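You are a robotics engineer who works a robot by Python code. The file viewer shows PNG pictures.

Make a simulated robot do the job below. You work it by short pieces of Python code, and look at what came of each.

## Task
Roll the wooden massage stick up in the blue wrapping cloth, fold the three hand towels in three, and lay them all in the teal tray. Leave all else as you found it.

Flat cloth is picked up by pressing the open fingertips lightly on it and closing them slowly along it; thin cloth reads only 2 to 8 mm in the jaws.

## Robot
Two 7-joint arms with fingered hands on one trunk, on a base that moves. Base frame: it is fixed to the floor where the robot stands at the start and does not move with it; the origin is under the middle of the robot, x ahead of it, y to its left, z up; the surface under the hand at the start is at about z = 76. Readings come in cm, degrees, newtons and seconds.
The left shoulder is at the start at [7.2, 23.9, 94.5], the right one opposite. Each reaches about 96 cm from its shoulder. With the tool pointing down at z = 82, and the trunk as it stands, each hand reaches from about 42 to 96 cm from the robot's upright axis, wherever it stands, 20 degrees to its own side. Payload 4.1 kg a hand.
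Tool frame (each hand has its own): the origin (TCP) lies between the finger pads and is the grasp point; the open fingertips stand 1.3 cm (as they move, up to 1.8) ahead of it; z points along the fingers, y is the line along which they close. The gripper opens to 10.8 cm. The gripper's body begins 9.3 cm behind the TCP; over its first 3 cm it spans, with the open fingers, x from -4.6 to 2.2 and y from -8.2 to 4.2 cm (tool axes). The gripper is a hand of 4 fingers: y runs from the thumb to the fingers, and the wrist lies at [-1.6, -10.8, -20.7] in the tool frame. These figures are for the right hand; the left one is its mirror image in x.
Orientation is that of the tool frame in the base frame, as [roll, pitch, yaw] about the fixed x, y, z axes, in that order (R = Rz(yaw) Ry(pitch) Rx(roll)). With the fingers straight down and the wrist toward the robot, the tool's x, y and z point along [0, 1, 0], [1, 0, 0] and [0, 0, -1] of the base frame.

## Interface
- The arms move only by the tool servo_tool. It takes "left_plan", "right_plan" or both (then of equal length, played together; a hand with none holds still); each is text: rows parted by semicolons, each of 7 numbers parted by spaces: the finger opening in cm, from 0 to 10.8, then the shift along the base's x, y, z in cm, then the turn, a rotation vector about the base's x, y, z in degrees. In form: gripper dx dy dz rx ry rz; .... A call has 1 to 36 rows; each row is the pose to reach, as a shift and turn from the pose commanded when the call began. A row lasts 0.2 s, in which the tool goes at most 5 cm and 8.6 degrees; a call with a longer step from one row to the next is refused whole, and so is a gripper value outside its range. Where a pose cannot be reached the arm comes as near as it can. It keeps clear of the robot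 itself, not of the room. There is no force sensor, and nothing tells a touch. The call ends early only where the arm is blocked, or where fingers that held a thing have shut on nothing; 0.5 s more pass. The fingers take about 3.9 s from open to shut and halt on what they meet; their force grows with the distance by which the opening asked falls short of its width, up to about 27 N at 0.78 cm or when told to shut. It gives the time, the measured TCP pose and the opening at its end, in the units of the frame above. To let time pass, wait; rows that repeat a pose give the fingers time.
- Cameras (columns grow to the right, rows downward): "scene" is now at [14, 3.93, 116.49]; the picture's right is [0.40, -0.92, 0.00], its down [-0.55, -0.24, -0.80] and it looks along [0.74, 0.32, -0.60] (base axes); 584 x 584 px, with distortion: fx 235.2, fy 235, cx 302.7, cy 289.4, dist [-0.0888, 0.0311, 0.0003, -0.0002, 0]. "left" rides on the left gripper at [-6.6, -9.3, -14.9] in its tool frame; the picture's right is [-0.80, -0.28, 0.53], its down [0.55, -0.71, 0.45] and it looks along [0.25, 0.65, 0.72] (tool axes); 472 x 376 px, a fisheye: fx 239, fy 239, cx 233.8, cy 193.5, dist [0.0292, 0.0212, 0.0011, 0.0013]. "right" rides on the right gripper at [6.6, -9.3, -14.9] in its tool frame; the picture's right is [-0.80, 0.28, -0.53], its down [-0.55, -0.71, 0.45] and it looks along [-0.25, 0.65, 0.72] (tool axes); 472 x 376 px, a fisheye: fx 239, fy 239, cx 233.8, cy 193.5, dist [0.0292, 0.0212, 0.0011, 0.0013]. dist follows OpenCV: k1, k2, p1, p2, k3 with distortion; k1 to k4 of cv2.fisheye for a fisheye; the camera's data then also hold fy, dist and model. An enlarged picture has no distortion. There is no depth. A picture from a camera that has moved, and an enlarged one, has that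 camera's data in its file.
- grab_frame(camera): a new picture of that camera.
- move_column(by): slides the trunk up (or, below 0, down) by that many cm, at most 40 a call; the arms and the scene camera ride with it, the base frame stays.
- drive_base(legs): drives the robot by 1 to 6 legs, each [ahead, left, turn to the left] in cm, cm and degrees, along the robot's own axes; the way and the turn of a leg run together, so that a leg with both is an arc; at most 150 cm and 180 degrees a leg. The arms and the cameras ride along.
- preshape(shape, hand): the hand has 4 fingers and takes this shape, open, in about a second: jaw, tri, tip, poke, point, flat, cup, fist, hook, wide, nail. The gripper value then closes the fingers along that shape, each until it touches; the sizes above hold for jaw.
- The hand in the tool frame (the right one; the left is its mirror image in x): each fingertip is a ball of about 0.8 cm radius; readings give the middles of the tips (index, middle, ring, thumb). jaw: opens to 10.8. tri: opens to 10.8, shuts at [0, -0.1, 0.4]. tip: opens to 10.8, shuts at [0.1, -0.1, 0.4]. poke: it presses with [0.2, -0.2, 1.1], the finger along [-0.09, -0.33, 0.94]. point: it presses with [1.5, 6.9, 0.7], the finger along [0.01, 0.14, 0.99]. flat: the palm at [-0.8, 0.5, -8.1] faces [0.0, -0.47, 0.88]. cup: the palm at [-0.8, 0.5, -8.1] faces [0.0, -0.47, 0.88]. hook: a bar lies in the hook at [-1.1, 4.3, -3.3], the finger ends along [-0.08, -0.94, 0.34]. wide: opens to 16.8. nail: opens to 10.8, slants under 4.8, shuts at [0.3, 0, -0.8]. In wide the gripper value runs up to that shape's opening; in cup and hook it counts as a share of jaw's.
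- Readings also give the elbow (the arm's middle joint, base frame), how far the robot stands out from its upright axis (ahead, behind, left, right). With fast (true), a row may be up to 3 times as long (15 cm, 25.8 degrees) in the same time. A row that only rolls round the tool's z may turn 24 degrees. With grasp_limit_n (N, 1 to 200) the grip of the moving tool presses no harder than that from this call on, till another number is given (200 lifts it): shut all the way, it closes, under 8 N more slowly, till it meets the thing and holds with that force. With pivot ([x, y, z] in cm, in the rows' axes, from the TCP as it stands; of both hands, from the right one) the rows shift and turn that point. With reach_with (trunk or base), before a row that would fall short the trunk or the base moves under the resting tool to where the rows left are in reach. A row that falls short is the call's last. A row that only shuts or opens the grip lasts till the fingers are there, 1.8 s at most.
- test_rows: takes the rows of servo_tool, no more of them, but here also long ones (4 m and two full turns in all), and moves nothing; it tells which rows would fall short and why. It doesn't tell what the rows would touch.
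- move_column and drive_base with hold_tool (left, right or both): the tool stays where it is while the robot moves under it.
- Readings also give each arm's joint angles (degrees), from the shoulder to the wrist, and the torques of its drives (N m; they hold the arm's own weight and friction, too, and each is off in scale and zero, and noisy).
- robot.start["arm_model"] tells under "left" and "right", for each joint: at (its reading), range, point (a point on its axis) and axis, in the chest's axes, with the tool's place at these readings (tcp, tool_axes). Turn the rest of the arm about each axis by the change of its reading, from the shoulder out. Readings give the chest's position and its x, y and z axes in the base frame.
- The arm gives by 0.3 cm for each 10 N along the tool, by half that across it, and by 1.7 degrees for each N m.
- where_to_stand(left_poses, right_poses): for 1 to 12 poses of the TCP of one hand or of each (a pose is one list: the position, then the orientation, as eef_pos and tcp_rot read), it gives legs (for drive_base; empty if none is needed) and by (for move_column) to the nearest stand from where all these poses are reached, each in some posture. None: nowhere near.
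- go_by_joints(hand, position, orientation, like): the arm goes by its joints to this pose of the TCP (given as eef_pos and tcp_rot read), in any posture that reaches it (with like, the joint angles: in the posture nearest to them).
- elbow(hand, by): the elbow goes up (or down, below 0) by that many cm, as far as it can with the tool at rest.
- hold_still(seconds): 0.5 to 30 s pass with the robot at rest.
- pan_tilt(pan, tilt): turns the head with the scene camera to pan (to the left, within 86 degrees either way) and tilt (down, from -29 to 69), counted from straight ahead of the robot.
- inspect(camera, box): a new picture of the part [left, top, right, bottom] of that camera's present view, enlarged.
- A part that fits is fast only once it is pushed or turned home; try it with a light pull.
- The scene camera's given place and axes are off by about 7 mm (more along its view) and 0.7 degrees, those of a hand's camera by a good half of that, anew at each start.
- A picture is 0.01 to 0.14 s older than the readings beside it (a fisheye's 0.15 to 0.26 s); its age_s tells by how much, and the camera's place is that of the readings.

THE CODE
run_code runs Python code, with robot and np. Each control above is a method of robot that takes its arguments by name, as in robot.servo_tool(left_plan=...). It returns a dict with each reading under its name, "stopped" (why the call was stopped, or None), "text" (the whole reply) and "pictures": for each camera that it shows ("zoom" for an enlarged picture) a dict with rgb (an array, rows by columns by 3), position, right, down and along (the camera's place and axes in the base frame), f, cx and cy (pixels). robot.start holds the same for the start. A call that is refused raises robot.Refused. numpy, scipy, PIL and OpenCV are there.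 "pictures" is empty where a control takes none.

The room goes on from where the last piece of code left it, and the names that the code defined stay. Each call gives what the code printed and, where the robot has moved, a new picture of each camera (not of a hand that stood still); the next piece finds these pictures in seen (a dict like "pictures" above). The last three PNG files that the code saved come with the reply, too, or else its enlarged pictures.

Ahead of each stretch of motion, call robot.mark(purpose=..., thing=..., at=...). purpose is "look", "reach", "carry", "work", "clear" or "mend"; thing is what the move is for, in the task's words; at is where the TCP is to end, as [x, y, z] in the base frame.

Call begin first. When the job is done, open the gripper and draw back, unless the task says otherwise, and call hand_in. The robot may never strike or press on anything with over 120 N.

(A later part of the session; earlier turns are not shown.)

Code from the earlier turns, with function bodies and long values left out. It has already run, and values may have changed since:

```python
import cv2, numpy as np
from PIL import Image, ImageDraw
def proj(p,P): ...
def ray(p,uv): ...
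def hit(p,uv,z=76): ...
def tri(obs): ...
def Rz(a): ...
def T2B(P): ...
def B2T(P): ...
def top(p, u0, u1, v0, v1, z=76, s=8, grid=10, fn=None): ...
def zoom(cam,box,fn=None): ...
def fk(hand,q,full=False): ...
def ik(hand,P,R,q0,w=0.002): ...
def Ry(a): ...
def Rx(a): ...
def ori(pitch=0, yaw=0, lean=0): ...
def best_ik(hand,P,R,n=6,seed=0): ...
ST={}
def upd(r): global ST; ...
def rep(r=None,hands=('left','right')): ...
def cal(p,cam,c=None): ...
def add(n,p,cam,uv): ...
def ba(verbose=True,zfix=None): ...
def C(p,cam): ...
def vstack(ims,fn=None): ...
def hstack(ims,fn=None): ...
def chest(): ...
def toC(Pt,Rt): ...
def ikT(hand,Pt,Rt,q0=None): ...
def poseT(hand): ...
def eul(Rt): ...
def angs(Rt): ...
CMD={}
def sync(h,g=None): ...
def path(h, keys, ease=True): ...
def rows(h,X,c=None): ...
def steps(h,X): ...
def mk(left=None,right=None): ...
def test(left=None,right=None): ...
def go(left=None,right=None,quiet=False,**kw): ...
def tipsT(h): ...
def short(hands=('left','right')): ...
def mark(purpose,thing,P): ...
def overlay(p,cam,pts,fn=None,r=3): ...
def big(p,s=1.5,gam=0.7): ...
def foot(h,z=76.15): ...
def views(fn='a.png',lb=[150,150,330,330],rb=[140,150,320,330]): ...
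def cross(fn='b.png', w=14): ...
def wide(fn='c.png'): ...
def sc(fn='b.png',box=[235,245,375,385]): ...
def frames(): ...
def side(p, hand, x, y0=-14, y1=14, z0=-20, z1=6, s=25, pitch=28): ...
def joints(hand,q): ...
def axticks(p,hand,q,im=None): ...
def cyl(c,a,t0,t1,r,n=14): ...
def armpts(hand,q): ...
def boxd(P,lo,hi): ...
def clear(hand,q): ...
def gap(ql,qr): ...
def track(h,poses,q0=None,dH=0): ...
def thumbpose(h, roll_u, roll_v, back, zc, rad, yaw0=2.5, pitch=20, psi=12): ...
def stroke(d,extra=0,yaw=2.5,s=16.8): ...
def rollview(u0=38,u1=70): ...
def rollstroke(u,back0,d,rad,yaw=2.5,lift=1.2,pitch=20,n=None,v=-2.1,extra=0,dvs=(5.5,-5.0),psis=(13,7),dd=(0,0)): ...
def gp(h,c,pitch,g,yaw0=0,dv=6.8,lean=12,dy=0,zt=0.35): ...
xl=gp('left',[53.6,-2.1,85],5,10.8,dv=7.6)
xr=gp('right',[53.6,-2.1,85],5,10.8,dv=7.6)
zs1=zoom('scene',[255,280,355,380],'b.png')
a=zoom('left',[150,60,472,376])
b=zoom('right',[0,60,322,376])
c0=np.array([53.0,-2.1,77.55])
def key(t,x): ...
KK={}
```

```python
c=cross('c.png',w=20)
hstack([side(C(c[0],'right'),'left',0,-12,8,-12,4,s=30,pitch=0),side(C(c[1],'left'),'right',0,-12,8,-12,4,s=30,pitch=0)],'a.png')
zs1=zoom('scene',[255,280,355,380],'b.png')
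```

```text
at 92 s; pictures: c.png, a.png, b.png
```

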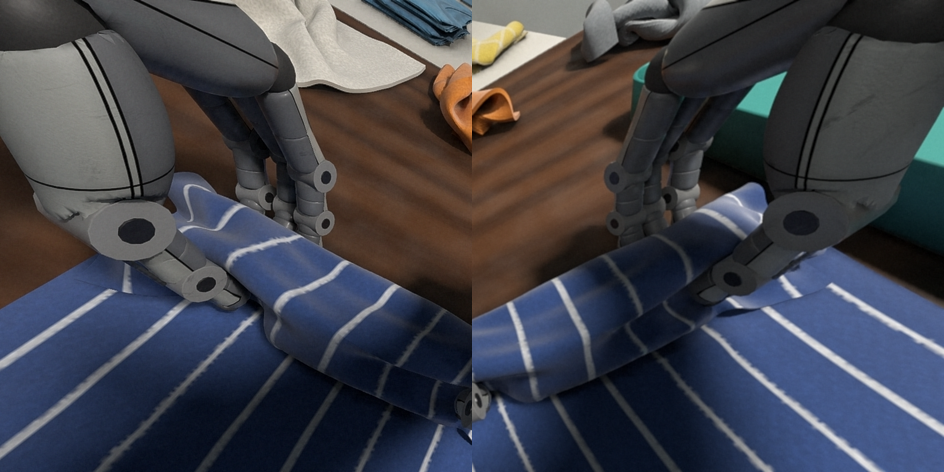

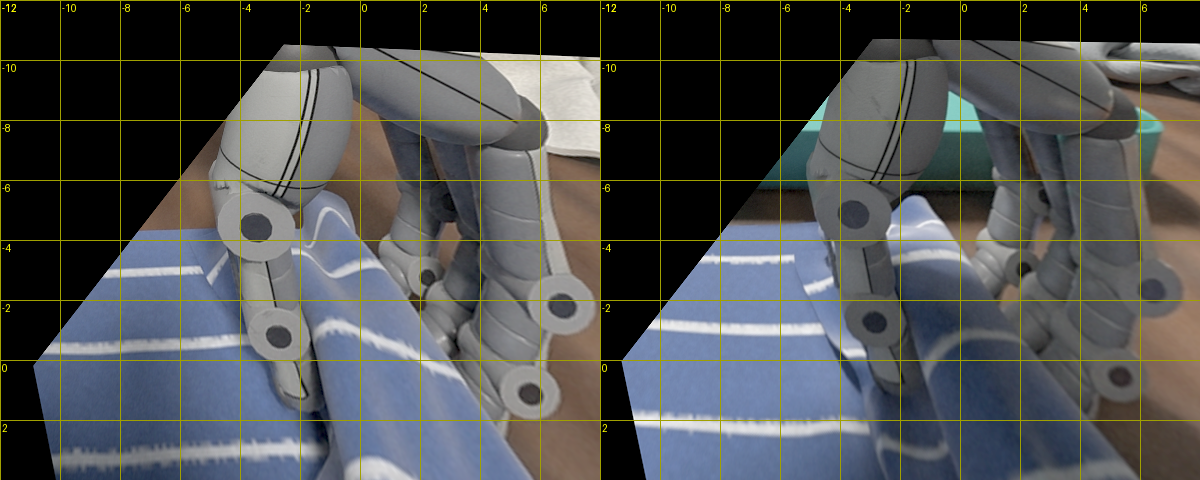

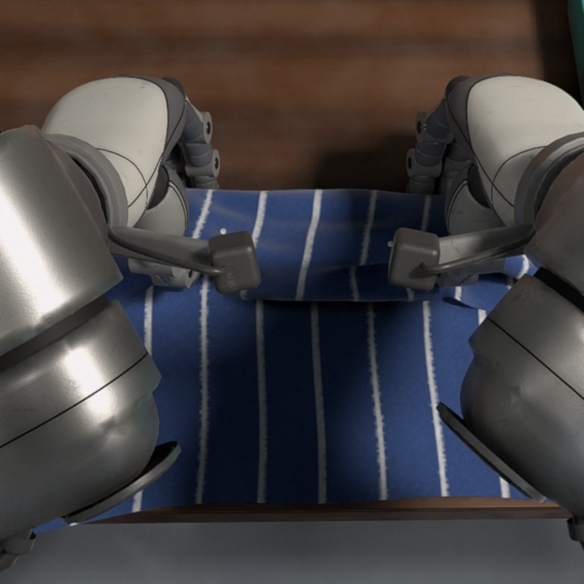

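```python
def ss(n):
    t=np.arange(1,n+1)/n; return 0.55*t+0.45*(3*t**2-2*t**3)
cW=np.array([52.8,-2.1,79.2])
X={h:np.array([gp(h,c0+(cW-c0)*min(1,s*1.15),45*s,2.0) for s in ss(8)]) for h in ('left','right')}
print({h:steps(h,X[h]) for h in X})
mark('work','wooden massage stick in the blue wrapping cloth',X['left'][-1][:3])
r=go(left=X['left'],right=X['right'])
for h in X: print(clear(h,ST[h+'_joint angles']))
```

```text
{'left': (np.float64(0.28), np.float64(6.81)), 'right': (np.float64(0.28), np.float64(6.81))}
t 94.1 left P [52.51  4.77 79.4 ] A [45.6 -8.3 -8.5] err [-0.05  0.07 -0.05] w 3.15 cmd 2.0 q [ -5  25 -57 104 -81 -46 106] tq [ 4.87  0.31  2.12 10.1  -0.97  0.13  0.1 ]
     tool tips [[-0.9, 2.41, 0.42], [1.02, 2.37, 0.38], [2.78, 2.13, 0.13], [0.08, -2.32, 0.31]] tip z [80.15 79.86 79.6  76.73]
t 94.1 right P [52.53 -8.86 79.4 ] A [45.7  8.6  8.4] err [-0.03  0.04 -0.05] w 3.02 cmd 2.0 q [-21  14 -32 105 -96 -19 109] tq [ 2.11 -0.39  0.52 10.91 -0.28  0.05  0.11]
     tool tips [[0.76, 2.22, 0.43], [-1.05, 2.4, 0.44], [-2.77, 2.31, 0.11], [-0.08, -2.34, 0.33]] tip z [79.99 79.84 79.75 76.7 ]
{'table': np.float64(4.7), 'tray': np.float64(27.1), 'W': array([30.5, 10.5, 85.9]), 'a6': array([-0.1 ,  0.16, -0.98])}
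{'table': np.float64(4.6), 'tray': np.float64(8.4), 'W': array([ 30.6, -14.9,  85.8]), 'a6': array([-0.09, -0.21, -0.97])}
at 94 s; pictures: scene, right, left
```

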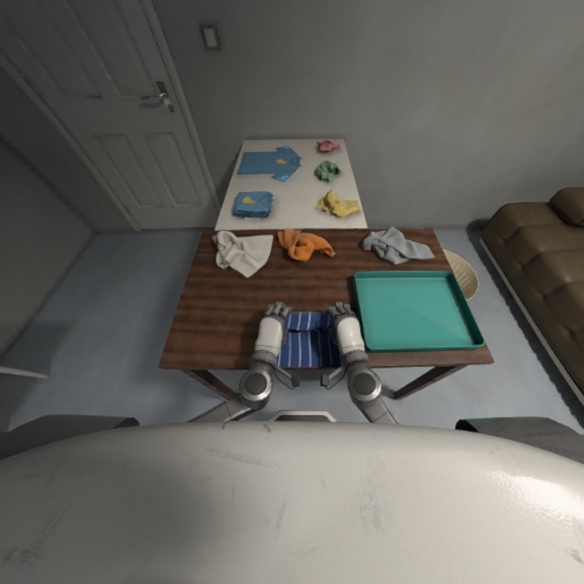

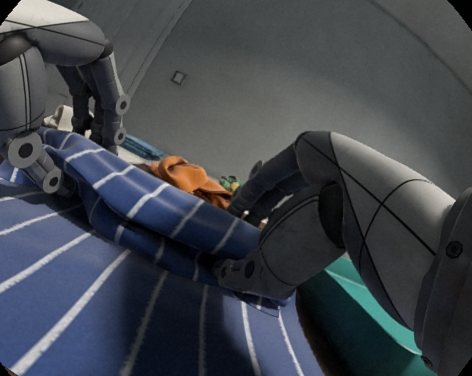

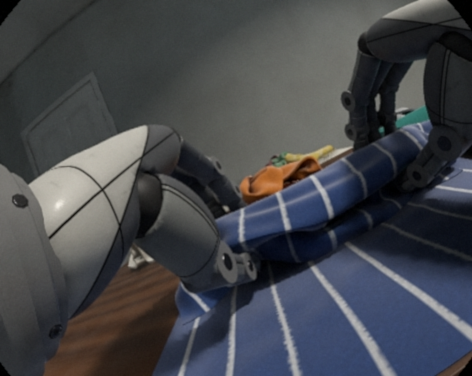

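```python
def windview():
    zs1=zoom('scene',[255,280,355,380],'b.png'); a=zoom('left',[180,0,472,292]); b=zoom('right',[0,0,292,292]); hstack([big(a),big(b)],'c.png')
windview()
```

```text
at 94 s; pictures: b.png, c.png
```

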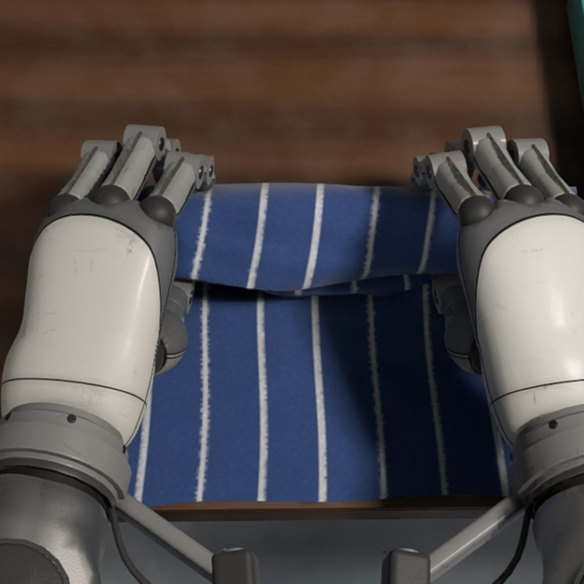

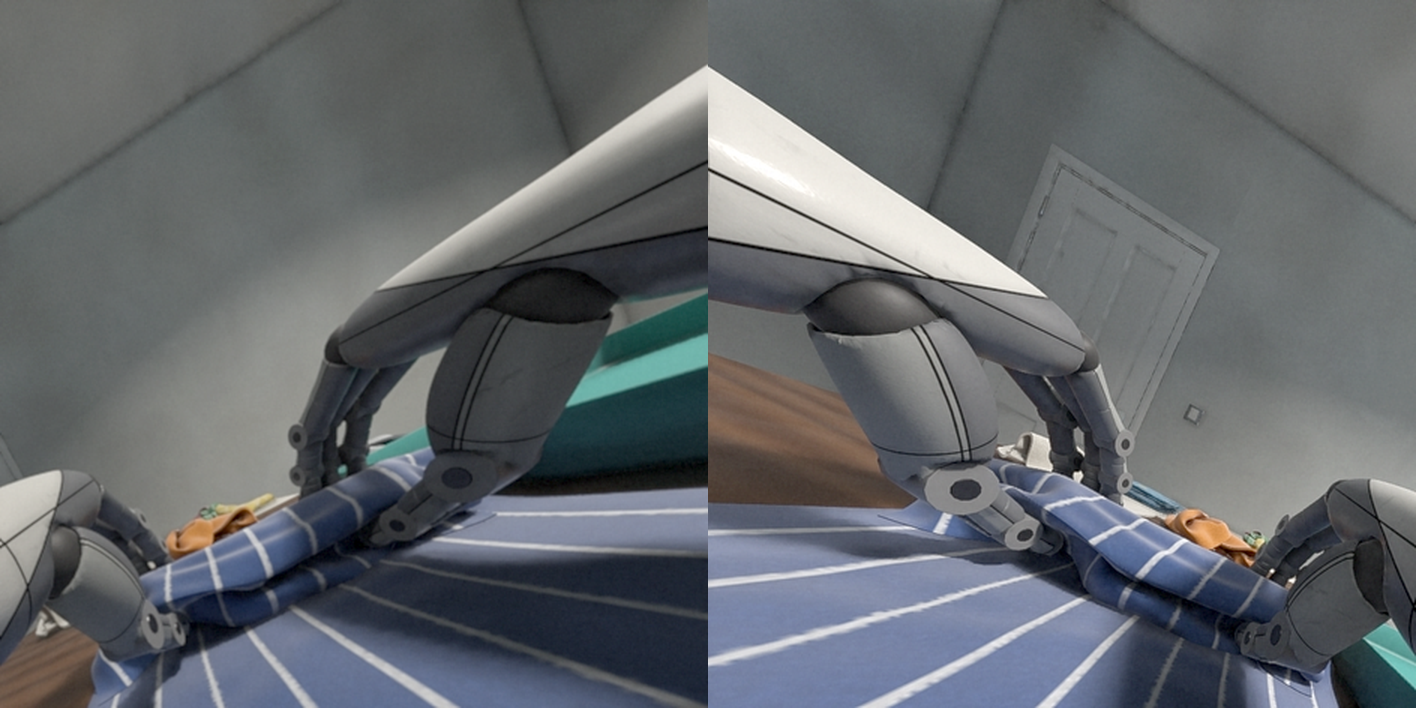

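```python
def retrows(h,c,w,n=12,p0=45,p1=-45,close=True,gmax=3.4):
    # let go at p0, swing back to p1 with the fingers clear of roll and table, and grip again
    X=[]; go_=w+1.6
    for g,dy in ((w-0.2,0),(w+0.6,0.1),(w+1.2,0.25),(go_,0.3)): X.append(gp(h,c,p0,g,dy=dy))
    for s in ss(n):
        p=p0+(p1-p0)*s; dy=0.3*p/45; room=(c[2]-77.05)/max(abs(np.sin(np.radians(p))),0.05)
        g=np.clip(2*(room-0.8+abs(dy))-(0.4 if p<0 else 0),go_,w+gmax); X.append(gp(h,c,p,g,dy=dy))
    X=np.array(X)
    for i in range(4,len(X)): X[i,6]=min(X[i,6],X[i-1,6]+0.55)
    for i in range(len(X)-2,3,-1): X[i,6]=min(X[i,6],X[i+1,6]+0.55)
    if close: X=np.vstack([X]+[gp(h,c,p1,g,dy=dy) for g,dy in ((w+1.0,-0.15),(w+0.4,0),(w-0.3,0),(w-1.1,0),(w-1.1,0))])
    return X
XR=retrows('right',cW,3.1); print(XR[:,6],steps('right',XR))
mark('work','wooden massage stick in the blue wrapping cloth',XR[-1][:3])
r=go(right=XR,grasp_limit_n=14); print(clear('right',ST['right_joint angles']))
```

```text
[2.9  3.7  4.3  4.7  5.25 5.8  6.35 6.5  6.5  6.5  6.5  6.5  6.31 5.76 5.21 4.7  4.1  3.5  2.8  2.   2.  ] (np.float64(0.15), np.float64(9.14))
Traceback (most recent call last):
  File "code60", line 16, in <module>
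    r=go(right=XR,grasp_limit_n=14); print(clear('right',ST['right_joint angles']))
  File "code14", line 45, in go
    r=robot.servo_tool(**{h+'_plan':rows(h,x[i:i+36]) for h,x in P.items()},**kw); upd(r)
Refused: row 9 steps farther than a row can; nothing moved
at 94 s; pictures: scene
```

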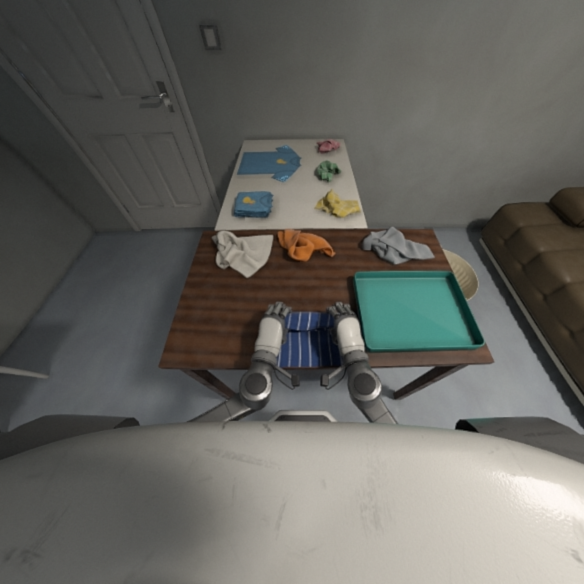

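```python
zs1=zoom('scene',[255,270,355,370],'b.png'); a=zoom('left',[180,0,472,292]); b=zoom('right',[0,60,316,376]); hstack([big(a),big(b)],'c.png')
```

```text
at 94 s; pictures: b.png, c.png
```

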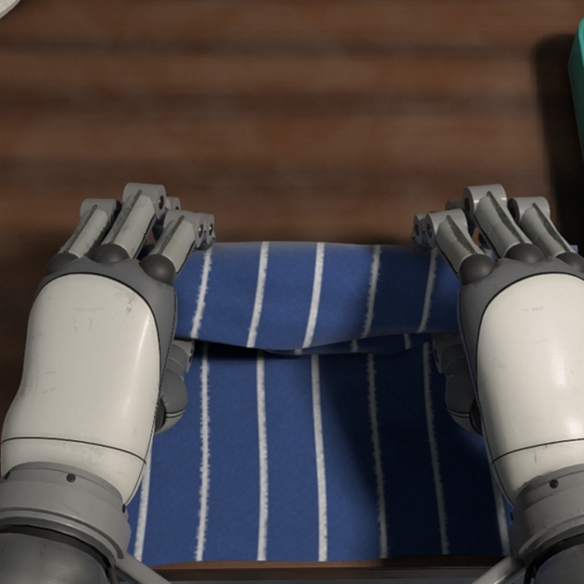

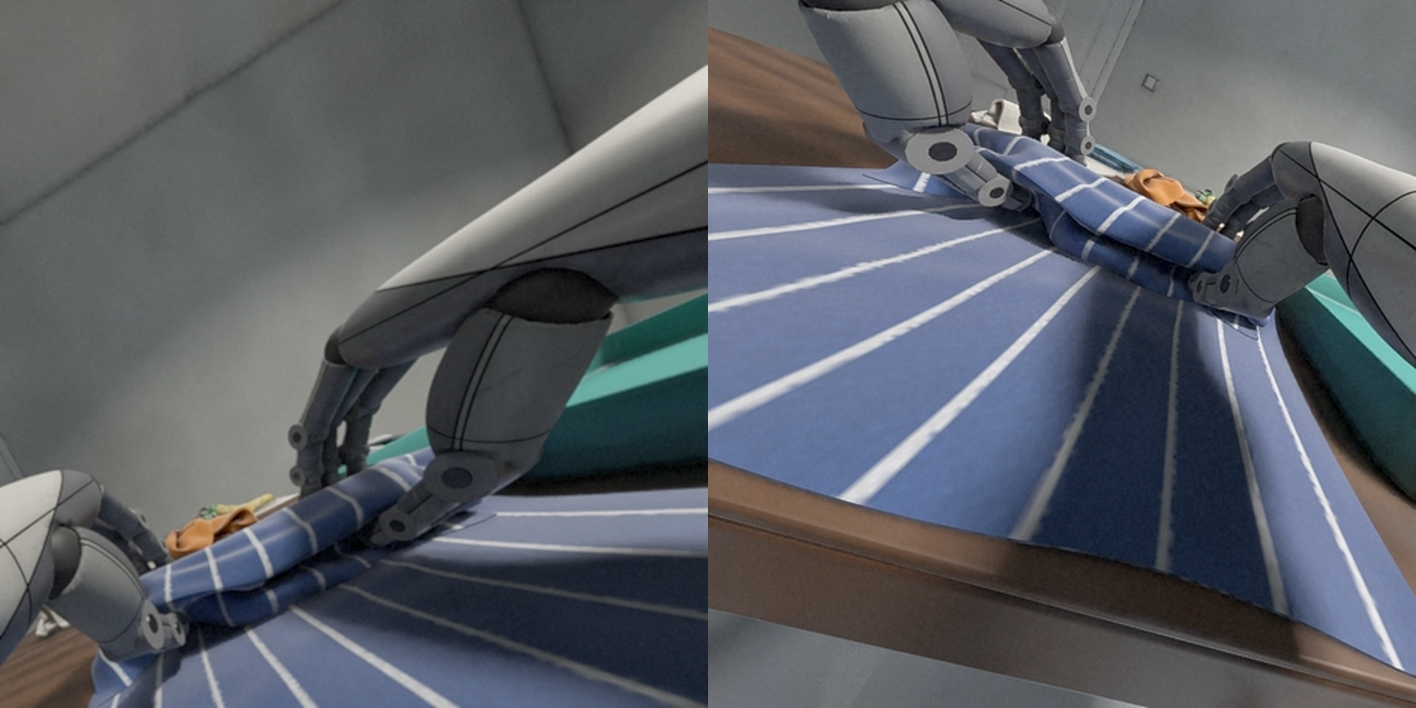

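```python
XR=retrows('right',cW,3.1,n=13,close=False); print(steps('right',XR))
r=go(right=XR,grasp_limit_n=14); print(clear('right',ST['right_joint angles'])); short(['left'])
```

```text
(np.float64(0.15), np.float64(8.47))
t 98.6 right P [52.78 -8.95 79.67] A [-45.2  -8.5   8.4] err [-0.05 -0.05  0.01] w 4.03 cmd 4.7 q [  22   18  -33  110   43 -112   61] tq [14.53  1.21  5.01  8.06 -0.62  0.18 -0.12]
     tool tips [[0.74, 2.47, 0.36], [-0.93, 2.89, 0.29], [-2.76, 2.65, 0.18], [-0.18, -1.97, 0.12]] tip z [76.99 76.5  76.48 80.14]
{'table': np.float64(10.0), 'tray': np.float64(7.0), 'W': array([ 58.8, -14.9, 101.6]), 'a6': array([-0.79,  0.58,  0.19])}
t 98.6 left P [52.47  4.74 79.51] A [45.5 -8.6 -8.4] err [-0.08  0.04  0.06] w 2.68 cmd 2.0 q [ -6  25 -57 104 -81 -46 106] tq [ 4.09  0.55  2.47  9.87 -0.98  0.02  0.11]
     tool tips [[-0.91, 2.31, 0.49], [0.96, 2.37, 0.49], [2.88, 1.71, -0.04], [0.08, -2.32, 0.31]] tip z [80.13 79.9  79.52 76.85]
at 99 s; pictures: scene, right, left
```

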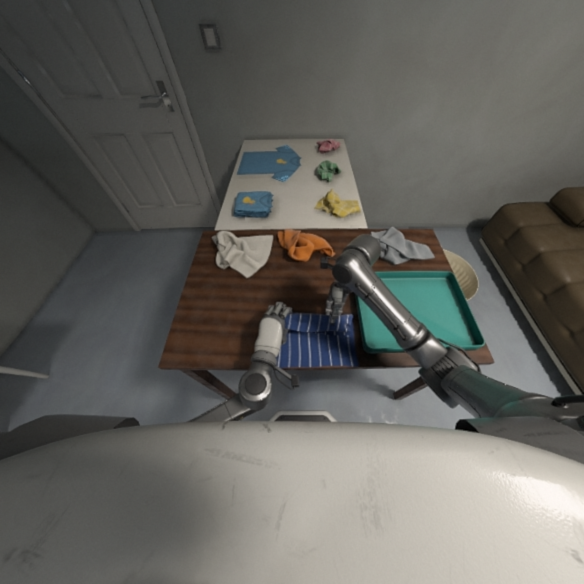

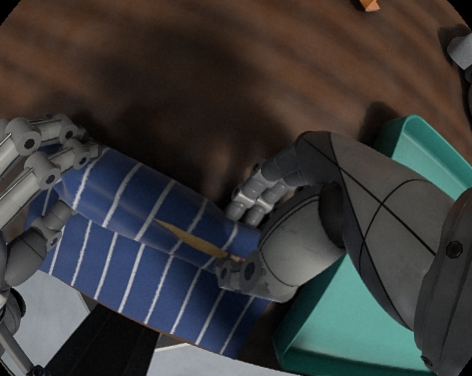

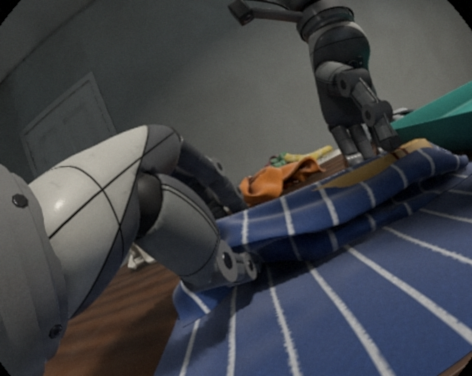

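```python
zs1=zoom('scene',[255,270,355,370],'b.png'); a=zoom('left',[180,0,472,292]); b=zoom('right',[0,60,316,376]); hstack([big(a),big(b)],'c.png')
```

```text
at 99 s; pictures: b.png, c.png
```

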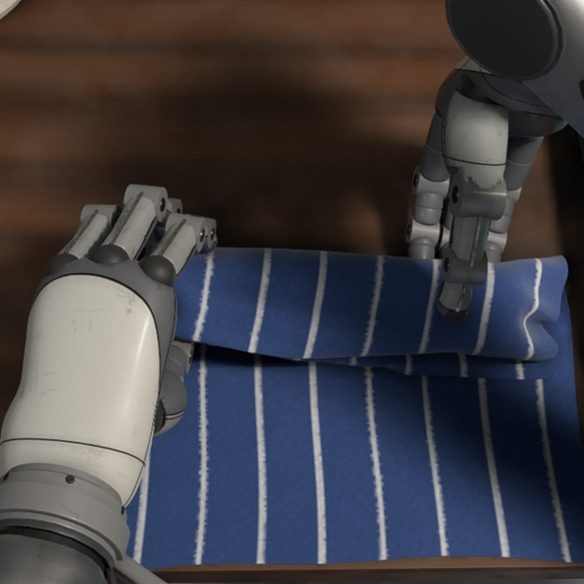

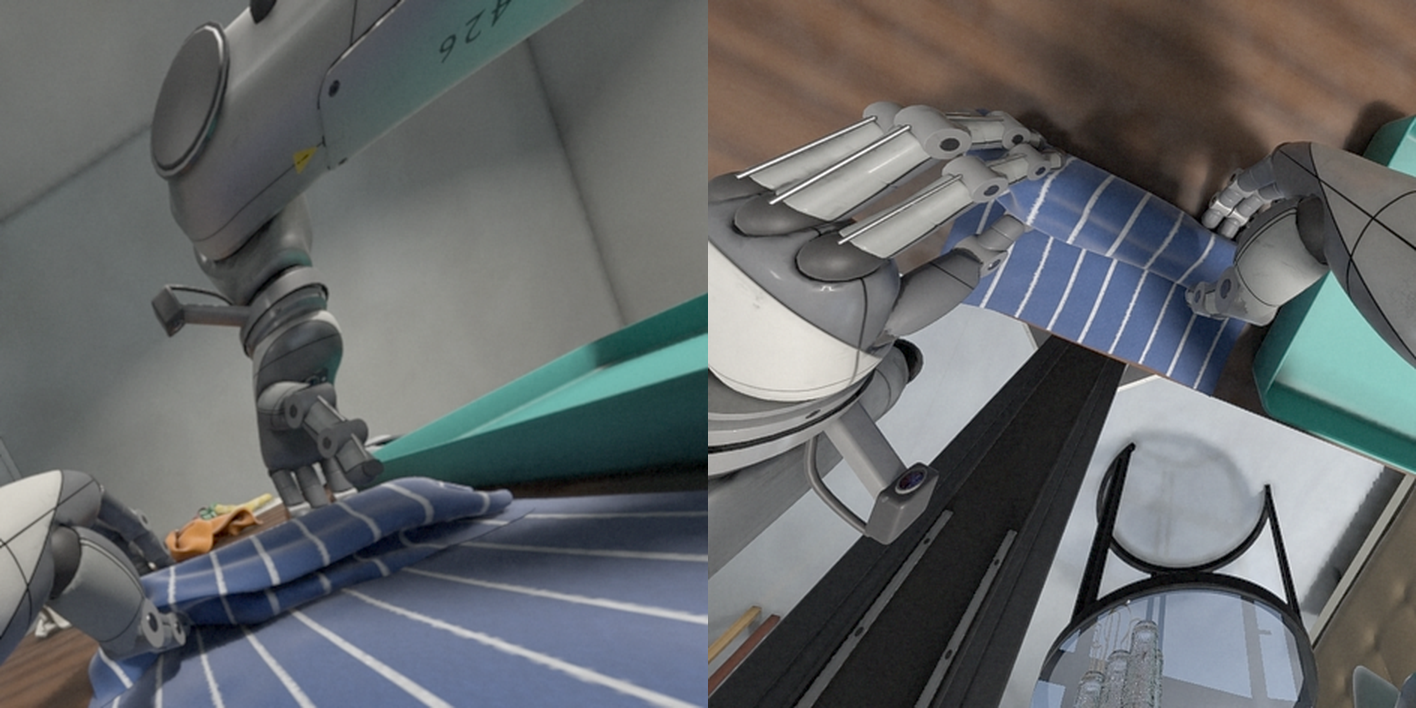

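```python
def rings(p,cam,ends,col=(255,0,0),im=None,r=1.65,vs=(4,0,-4,-8,-11.5)):
    im=im or Image.fromarray((255*(p['rgb']/255.)**.7).astype(np.uint8)); d=ImageDraw.Draw(im)
    A,B=np.array(ends,float)
    for v in vs:
        c=A+(B-A)*(v-A[1])/(B[1]-A[1]); th=np.linspace(0,2*np.pi,40)
        uv=proj(cal(p,cam),T2B(c+np.c_[r*np.cos(th),0*th,r*np.sin(th)])); d.line([tuple(x) for x in uv],fill=col)
    return im
a=zoom('left',[230,90,472,290]); b=zoom('right',[60,110,300,310]); zs1=zoom('scene',[275,290,365,350])
H1=[[52.8,4.7,79.2],[52.8,-11.5,79.2]]; H2=[[52.8,4.7,79.2],[52.8,-11.5,77.6]]
out=[]
for p,cam in ((a,'left'),(b,'right'),(zs1,'scene')):
    im=rings(p,cam,H1); im=rings(p,cam,H2,(0,255,0),im); out.append(im)
hstack([o.resize((int(o.size[0]*1.5),int(o.size[1]*1.5))) for o in out[:2]],'a.png'); out[2].save('b.png')
```

```text
at 99 s; pictures: a.png, b.png
```

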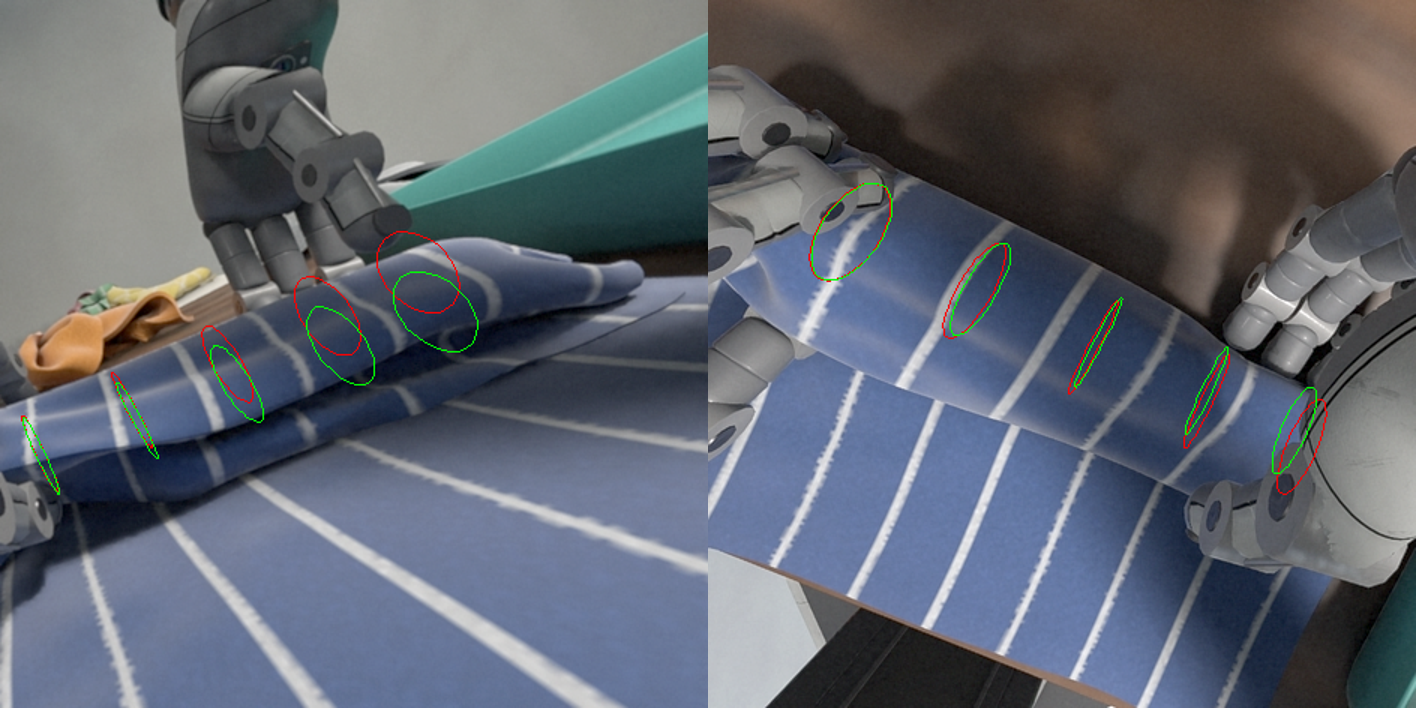

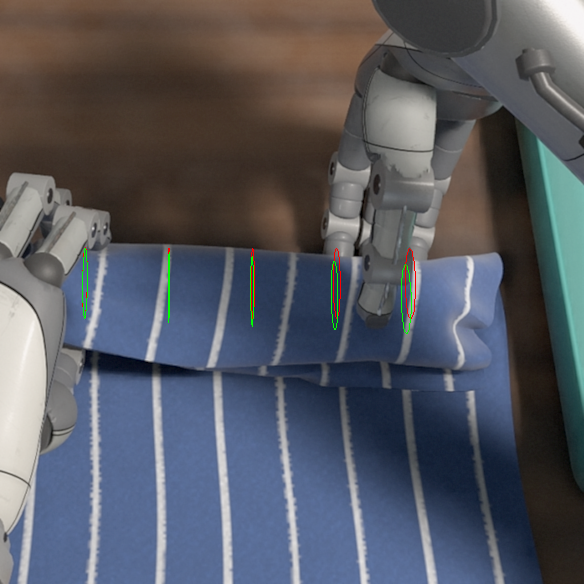

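```python
X=[]
for s in ss(8):
    p=-45+45*s; g=5.0+0.6*s
    cz=max(78.0,77.25+(2.9+0.5*s)*np.sin(np.radians(-p))); X.append(gp('right',[52.8-0.5*s,-2.1,cz],p,g,dy=-0.3*(1-s)))
for g in (5.0,4.4,3.8,3.1,2.3,2.0,2.0): X.append(gp('right',[52.3,-2.1,77.95],0,g))
X=np.array(X); print(steps('right',X))
mark('work','wooden massage stick in the blue wrapping cloth',X[-1][:3])
r=go(right=X,grasp_limit_n=22); short(['left'])
```

```text
(np.float64(0.36), np.float64(6.81))
t 103.4 right P [52.36 -8.9  78.43] A [ 0.1 -0.1 11.9] err [0.06 0.   0.13] w 2.87 cmd 2.0 q [  6  28 -52 125  -5 -78  66] tq [ 7.87  2.51  3.68  8.52 -1.12  0.49  0.07]
     tool tips [[0.79, 2.47, 0.51], [-0.99, 2.44, 0.45], [-2.79, 2.41, 0.01], [-0.05, -2.2, 0.33]] tip z [77.3  76.99 77.05 77.29]
t 103.4 left P [52.49  4.75 79.48] A [45.6 -8.5 -8.4] err [-0.07  0.05  0.03] w 2.71 cmd 2.0 q [ -5  25 -57 104 -81 -46 106] tq [ 4.58 -0.19  2.28 10.43 -1.05  0.01  0.06]
     tool tips [[-0.91, 2.31, 0.49], [0.87, 2.39, 0.4], [2.88, 1.71, -0.04], [0.08, -2.32, 0.31]] tip z [80.11 79.97 79.5  76.81]
at 104 s; pictures: scene, right
```

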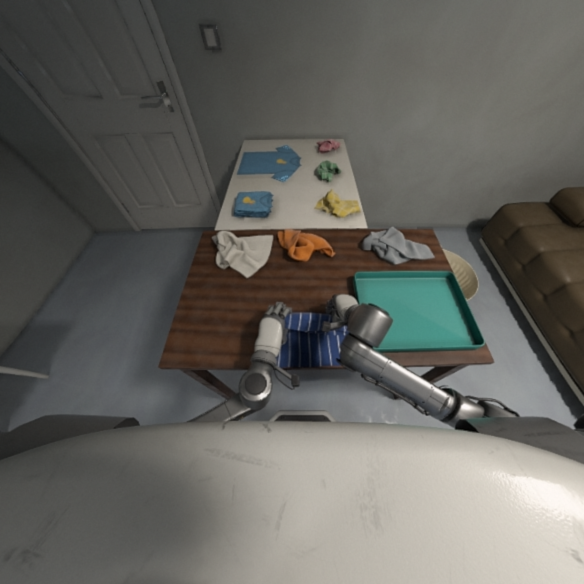

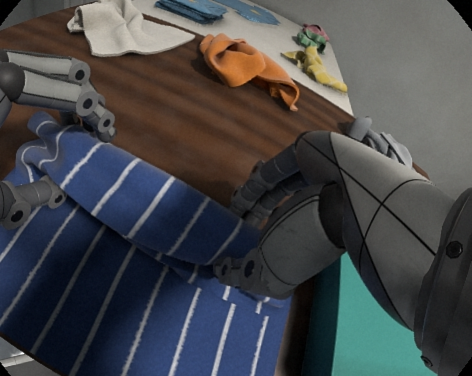

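```python
def windview():
    zs1=zoom('scene',[255,270,355,370],'b.png'); a=zoom('left',[150,30,472,352]); b=zoom('right',[0,30,322,352]); hstack([big(a),big(b)],'c.png')
windview()
```

```text
at 104 s; pictures: b.png, c.png
```

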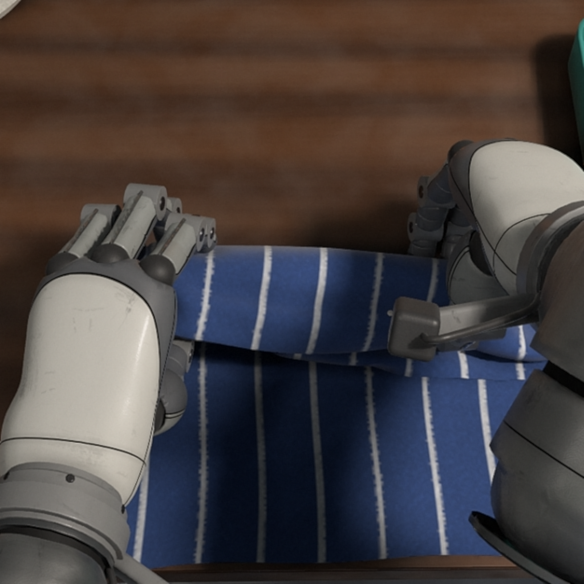

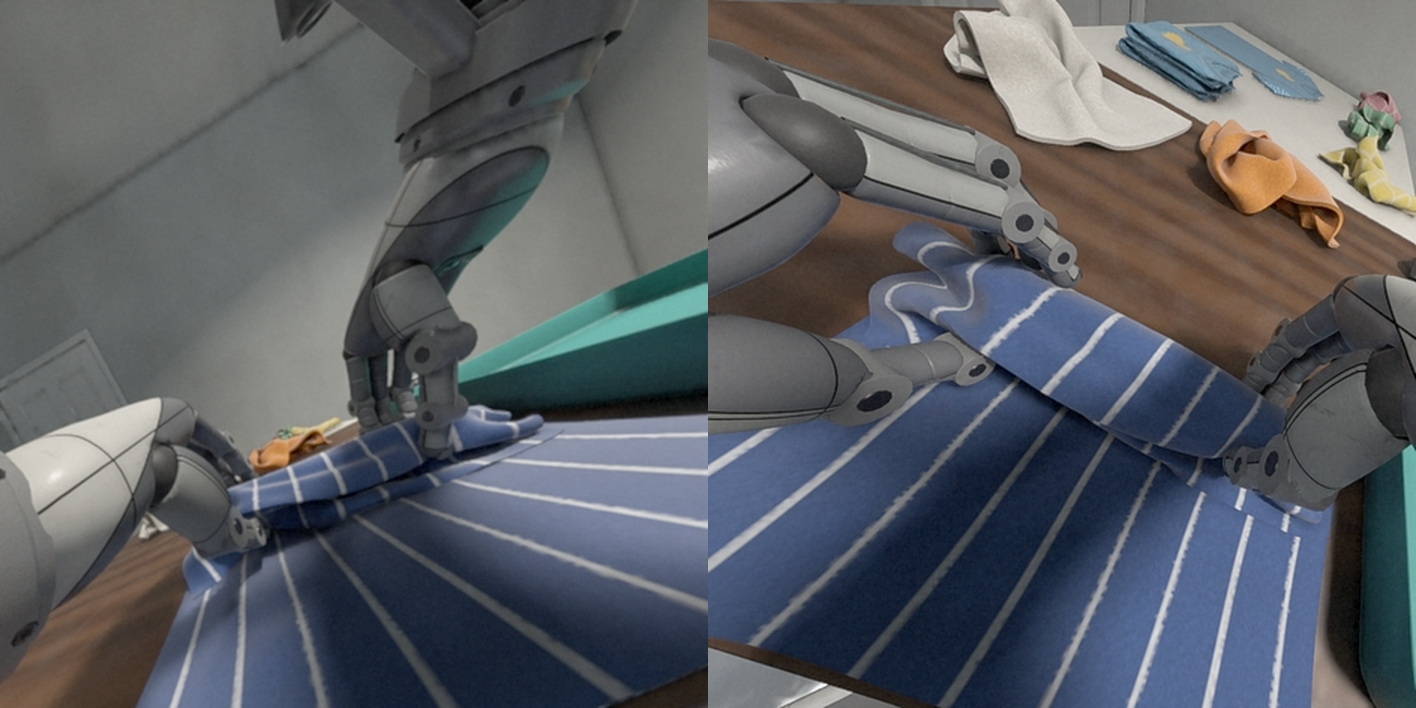

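```python
cW=np.array([52.8,-2.1,79.35])
def retrows(h,c,w,n=13,p0=45,p1=-45,dv=(5.5,5.5),lean=(15,15),c0=None):
    c0=c if c0 is None else c0; X=[]
    for g,dy in ((w-0.2,0),(w+0.6,0.1),(w+1.2,0.25),(w+1.7,0.4)): X.append(gp(h,c0,p0,g,dy=dy,dv=dv[0],lean=lean[0]))
    for s in ss(n):
        p=p0+(p1-p0)*s; dy=0.4-0.95*np.clip((s-0.45)/0.55,0,1)-0.4*min(s/0.3,1)*(1-np.clip((s-0.45)/0.55,0,1))
        X.append(gp(h,np.array(c0)+(np.array(c)-c0)*s,p,w+1.7+0.7*min(1,s/0.35),dy=dy,dv=dv[0]+(dv[1]-dv[0])*s,lean=lean[0]+(lean[1]-lean[0])*s))
    return np.array(X)
def closerows(h,c,w,p=-45,dv=5.5,lean=15):
    return np.array([gp(h,c,p,g,dy=dy,dv=dv,lean=lean) for g,dy in ((w+1.8,-0.4),(w+1.2,-0.25),(w+0.6,-0.1),(w,0),(w-0.6,0),(w-1.2,0),(w-1.2,0))])
XL=retrows('left',cW,3.1,n=14,dv=(6.8,5.5),lean=(12,15),c0=np.array([52.8,-2.1,79.2]))
cR=np.array([52.3,-2.1,77.95])
XR=[gp('right',cR+(cW-cR)*s,0,2.0) for s in (0.3,0.7,0.95,1)]+[gp('right',cW,45*s,2.0) for s in ss(10)]
XR=np.array(XR); print(steps('left',XL),steps('right',XR))
mark('work','wooden massage stick in the blue wrapping cloth',XR[-1][:3])
r=go(left=XL,right=XR,grasp_limit_n=22); print(clear('right',ST['right_joint angles']),clear('left',ST['left_joint angles']))
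```

```text
(np.float64(0.15), np.float64(7.85)) (np.float64(0.59), np.float64(5.47))
t 107.6 left P [52.57  3.41 80.05] A [-45.9  10.5 -10.4] err [-0.09  0.01  0.06] w 5.45 cmd 5.5 q [  26   18  -40  109   46 -107   70] tq [15.72  0.55  4.35  7.77 -0.68  0.36 -0.03]
     tool tips [[-0.92, 3.47, 0.34], [1.0, 3.48, 0.38], [2.71, 3.5, -0.03], [0.31, -3.5, 0.28]] tip z [76.73 76.35 76.31 81.47]
t 107.6 right P [52.54 -8.89 79.63] A [45.6  8.5  8.4] err [-0.01  0.01  0.03] w 2.4 cmd 2.0 q [-12  26 -48 106 -84 -37 108] tq [ 3.92  1.75  3.03 10.25 -0.67 -0.31  0.14]
     tool tips [[0.87, 2.05, 0.35], [-0.84, 2.08, 0.35], [-2.81, 2.15, -0.08], [-0.28, -2.41, 0.35]] tip z [80.16 79.94 79.99 76.84]
{'table': np.float64(4.7), 'tray': np.float64(8.5), 'W': array([ 30.6, -14.9,  86.1]), 'a6': array([-0.09, -0.18, -0.98])} {'table': np.float64(10.5), 'tray': np.float64(29.0), 'W': array([ 58.5,  10.1, 101.8]), 'a6': array([-0.86, -0.47,  0.2 ])}
at 108 s; pictures: scene, right, left
```

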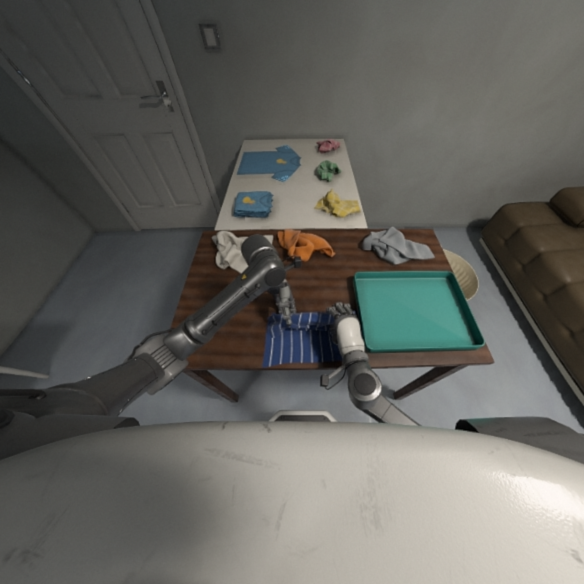

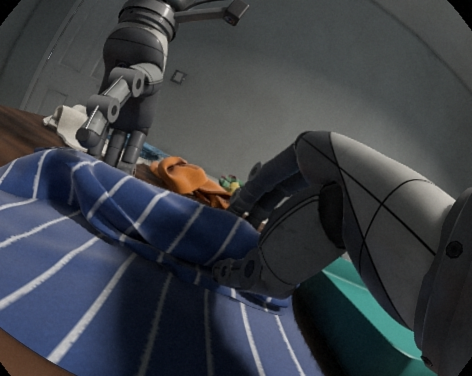

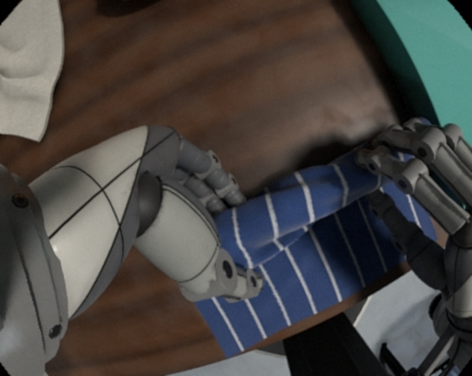

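```python
def levelview(holder):
    zs1=zoom('scene',[260,280,350,370])
    a=zoom('left',[200,60,472,332]); b=zoom('right',[0,60,272,332]); out=[]
    for p,cam in ((a,'left'),(b,'right'),(zs1,'scene')):
        out.append(rings(p,cam,[cW+[0,6,0],cW-[0,6,0]],vs=(7,3.4,-2.1,-7.6,-11.5)))
    hstack([o.resize((int(o.size[0]*1.5),int(o.size[1]*1.5))) for o in out[:2]],'a.png'); out[2].save('b.png')
levelview('right')
```

```text
at 108 s; pictures: a.png, b.png
```

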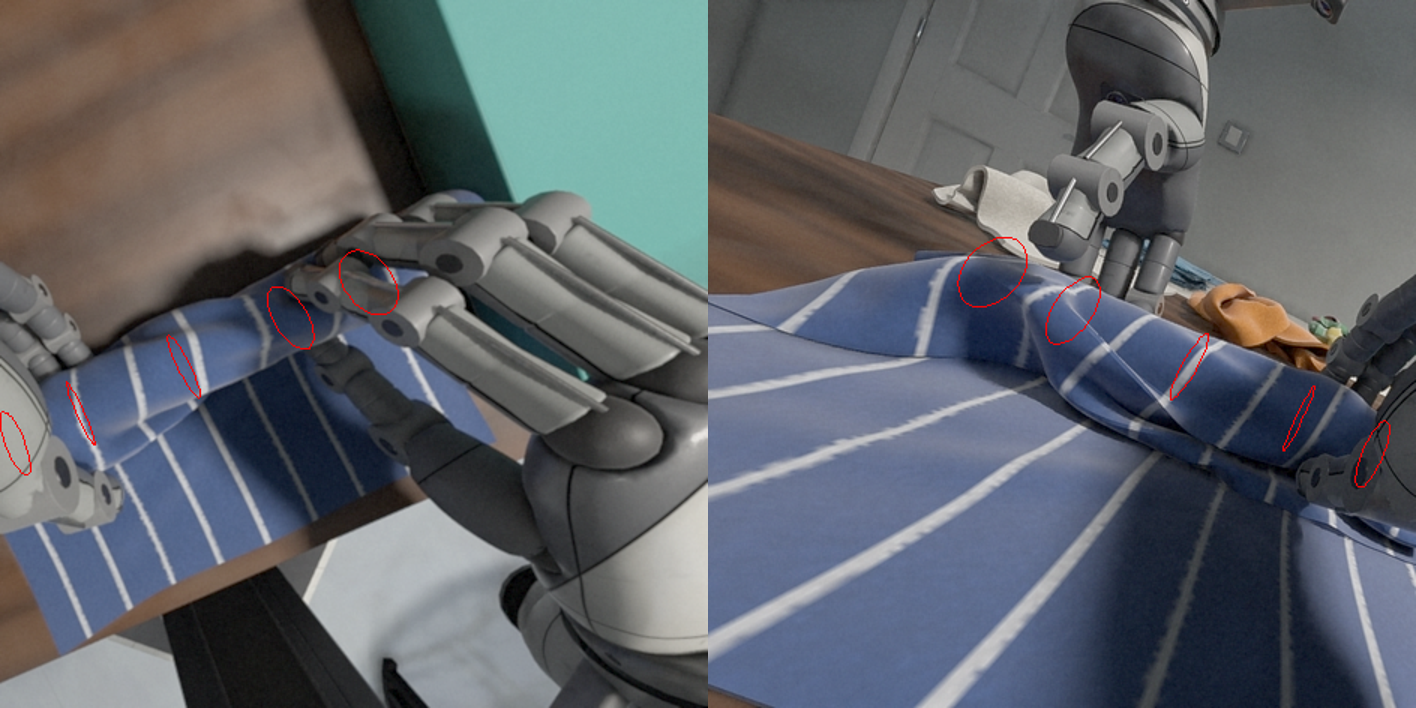

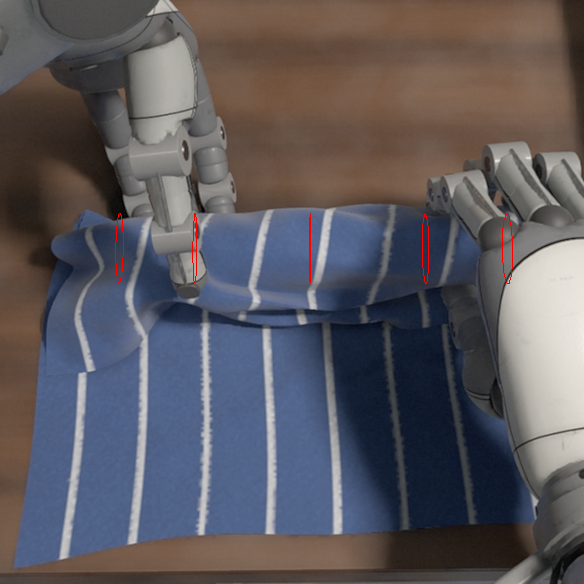

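```python
def half(h,cgrip,w,dv0=5.5,lean0=15,c0=None,p1=45,ret=True):
    o='right' if h=='left' else 'left'; cgrip=np.array(cgrip,float)
    A=closerows(h,cgrip,w); B=retrows(o,cW,w,n=14,dv=(dv0,5.5),lean=(lean0,15),c0=c0)
    T=np.array([gp(h,cgrip+(cW-cgrip)*s,-45,w-1.2,dv=5.5,lean=15) for s in (0,0.3,0.7,1)]+[gp(h,cW,-45+(p1+45)*s,w-1.2,dv=5.5,lean=15) for s in ss(14)])
    X={h:np.vstack([A[:-1],T]),o:np.vstack([np.tile(CMD[o],(len(A)-1,1)),B])}
    mark('work','wooden massage stick in the blue wrapping cloth',X[h][-1][:3])
    r=go(left=X['left'],right=X['right'],grasp_limit_n=22)
    print([(float(c['table']),float(c['tray'])) for c in (clear(k,ST[k+'_joint angles']) for k in ('left','right'))])
    return r
r=half('left',[52.8,-2.1,79.1],3.1,dv0=6.8,lean0=12)
```

```text
t 113.7 left P [52.35  3.37 80.18] A [ 46.2 -10.8 -10.9] err [-0.2  -0.03  0.58] w 1.5 cmd 1.9 q [  3  30 -66 105 -76 -54 111] tq [ 2.17  3.73  1.07  2.77  1.17  0.39 -0.18]
     tool tips [[-0.89, 1.56, 0.58], [1.01, 1.48, 0.46], [2.66, 1.99, 0.03], [-0.17, -0.14, -0.23]] tip z [80.26 79.93 80.27 79.47]
t 113.7 right P [52.67 -7.54 80.03] A [-46.1 -10.7  10.6] err [0.02 0.06 0.04] w 5.47 cmd 5.5 q [  27   26  -41  112   52 -103   71] tq [15.42  2.49  6.27  7.18 -0.41  0.28  0.08]
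     tool tips [[0.8, 3.5, 0.36], [-0.95, 3.46, 0.48], [-2.73, 3.5, 0.01], [-0.28, -3.63, 0.26]] tip z [76.65 76.28 76.24 81.57]
[(4.4, 26.9), (12.3, 9.0)]
at 114 s; pictures: scene, right, left
```

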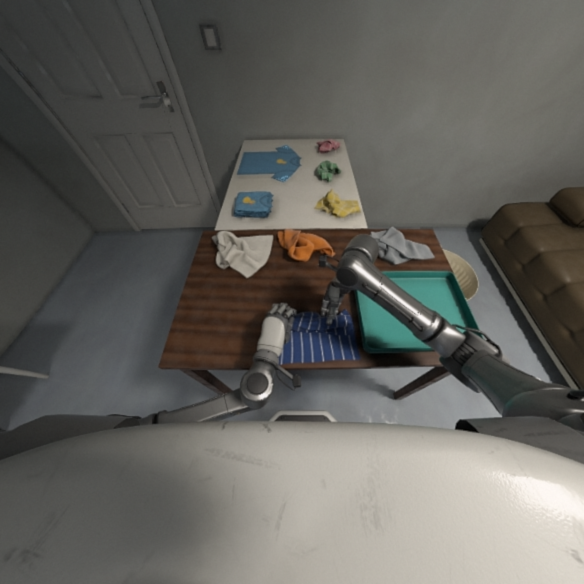

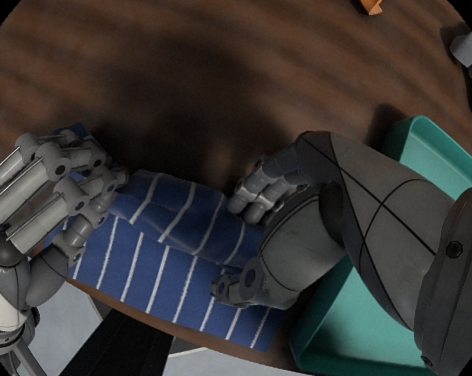

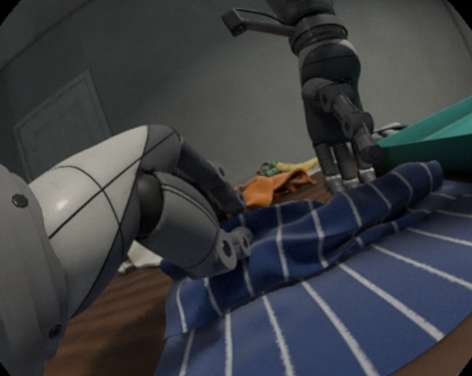

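```python
levelview('left')
```

```text
at 114 s; pictures: a.png, b.png
```

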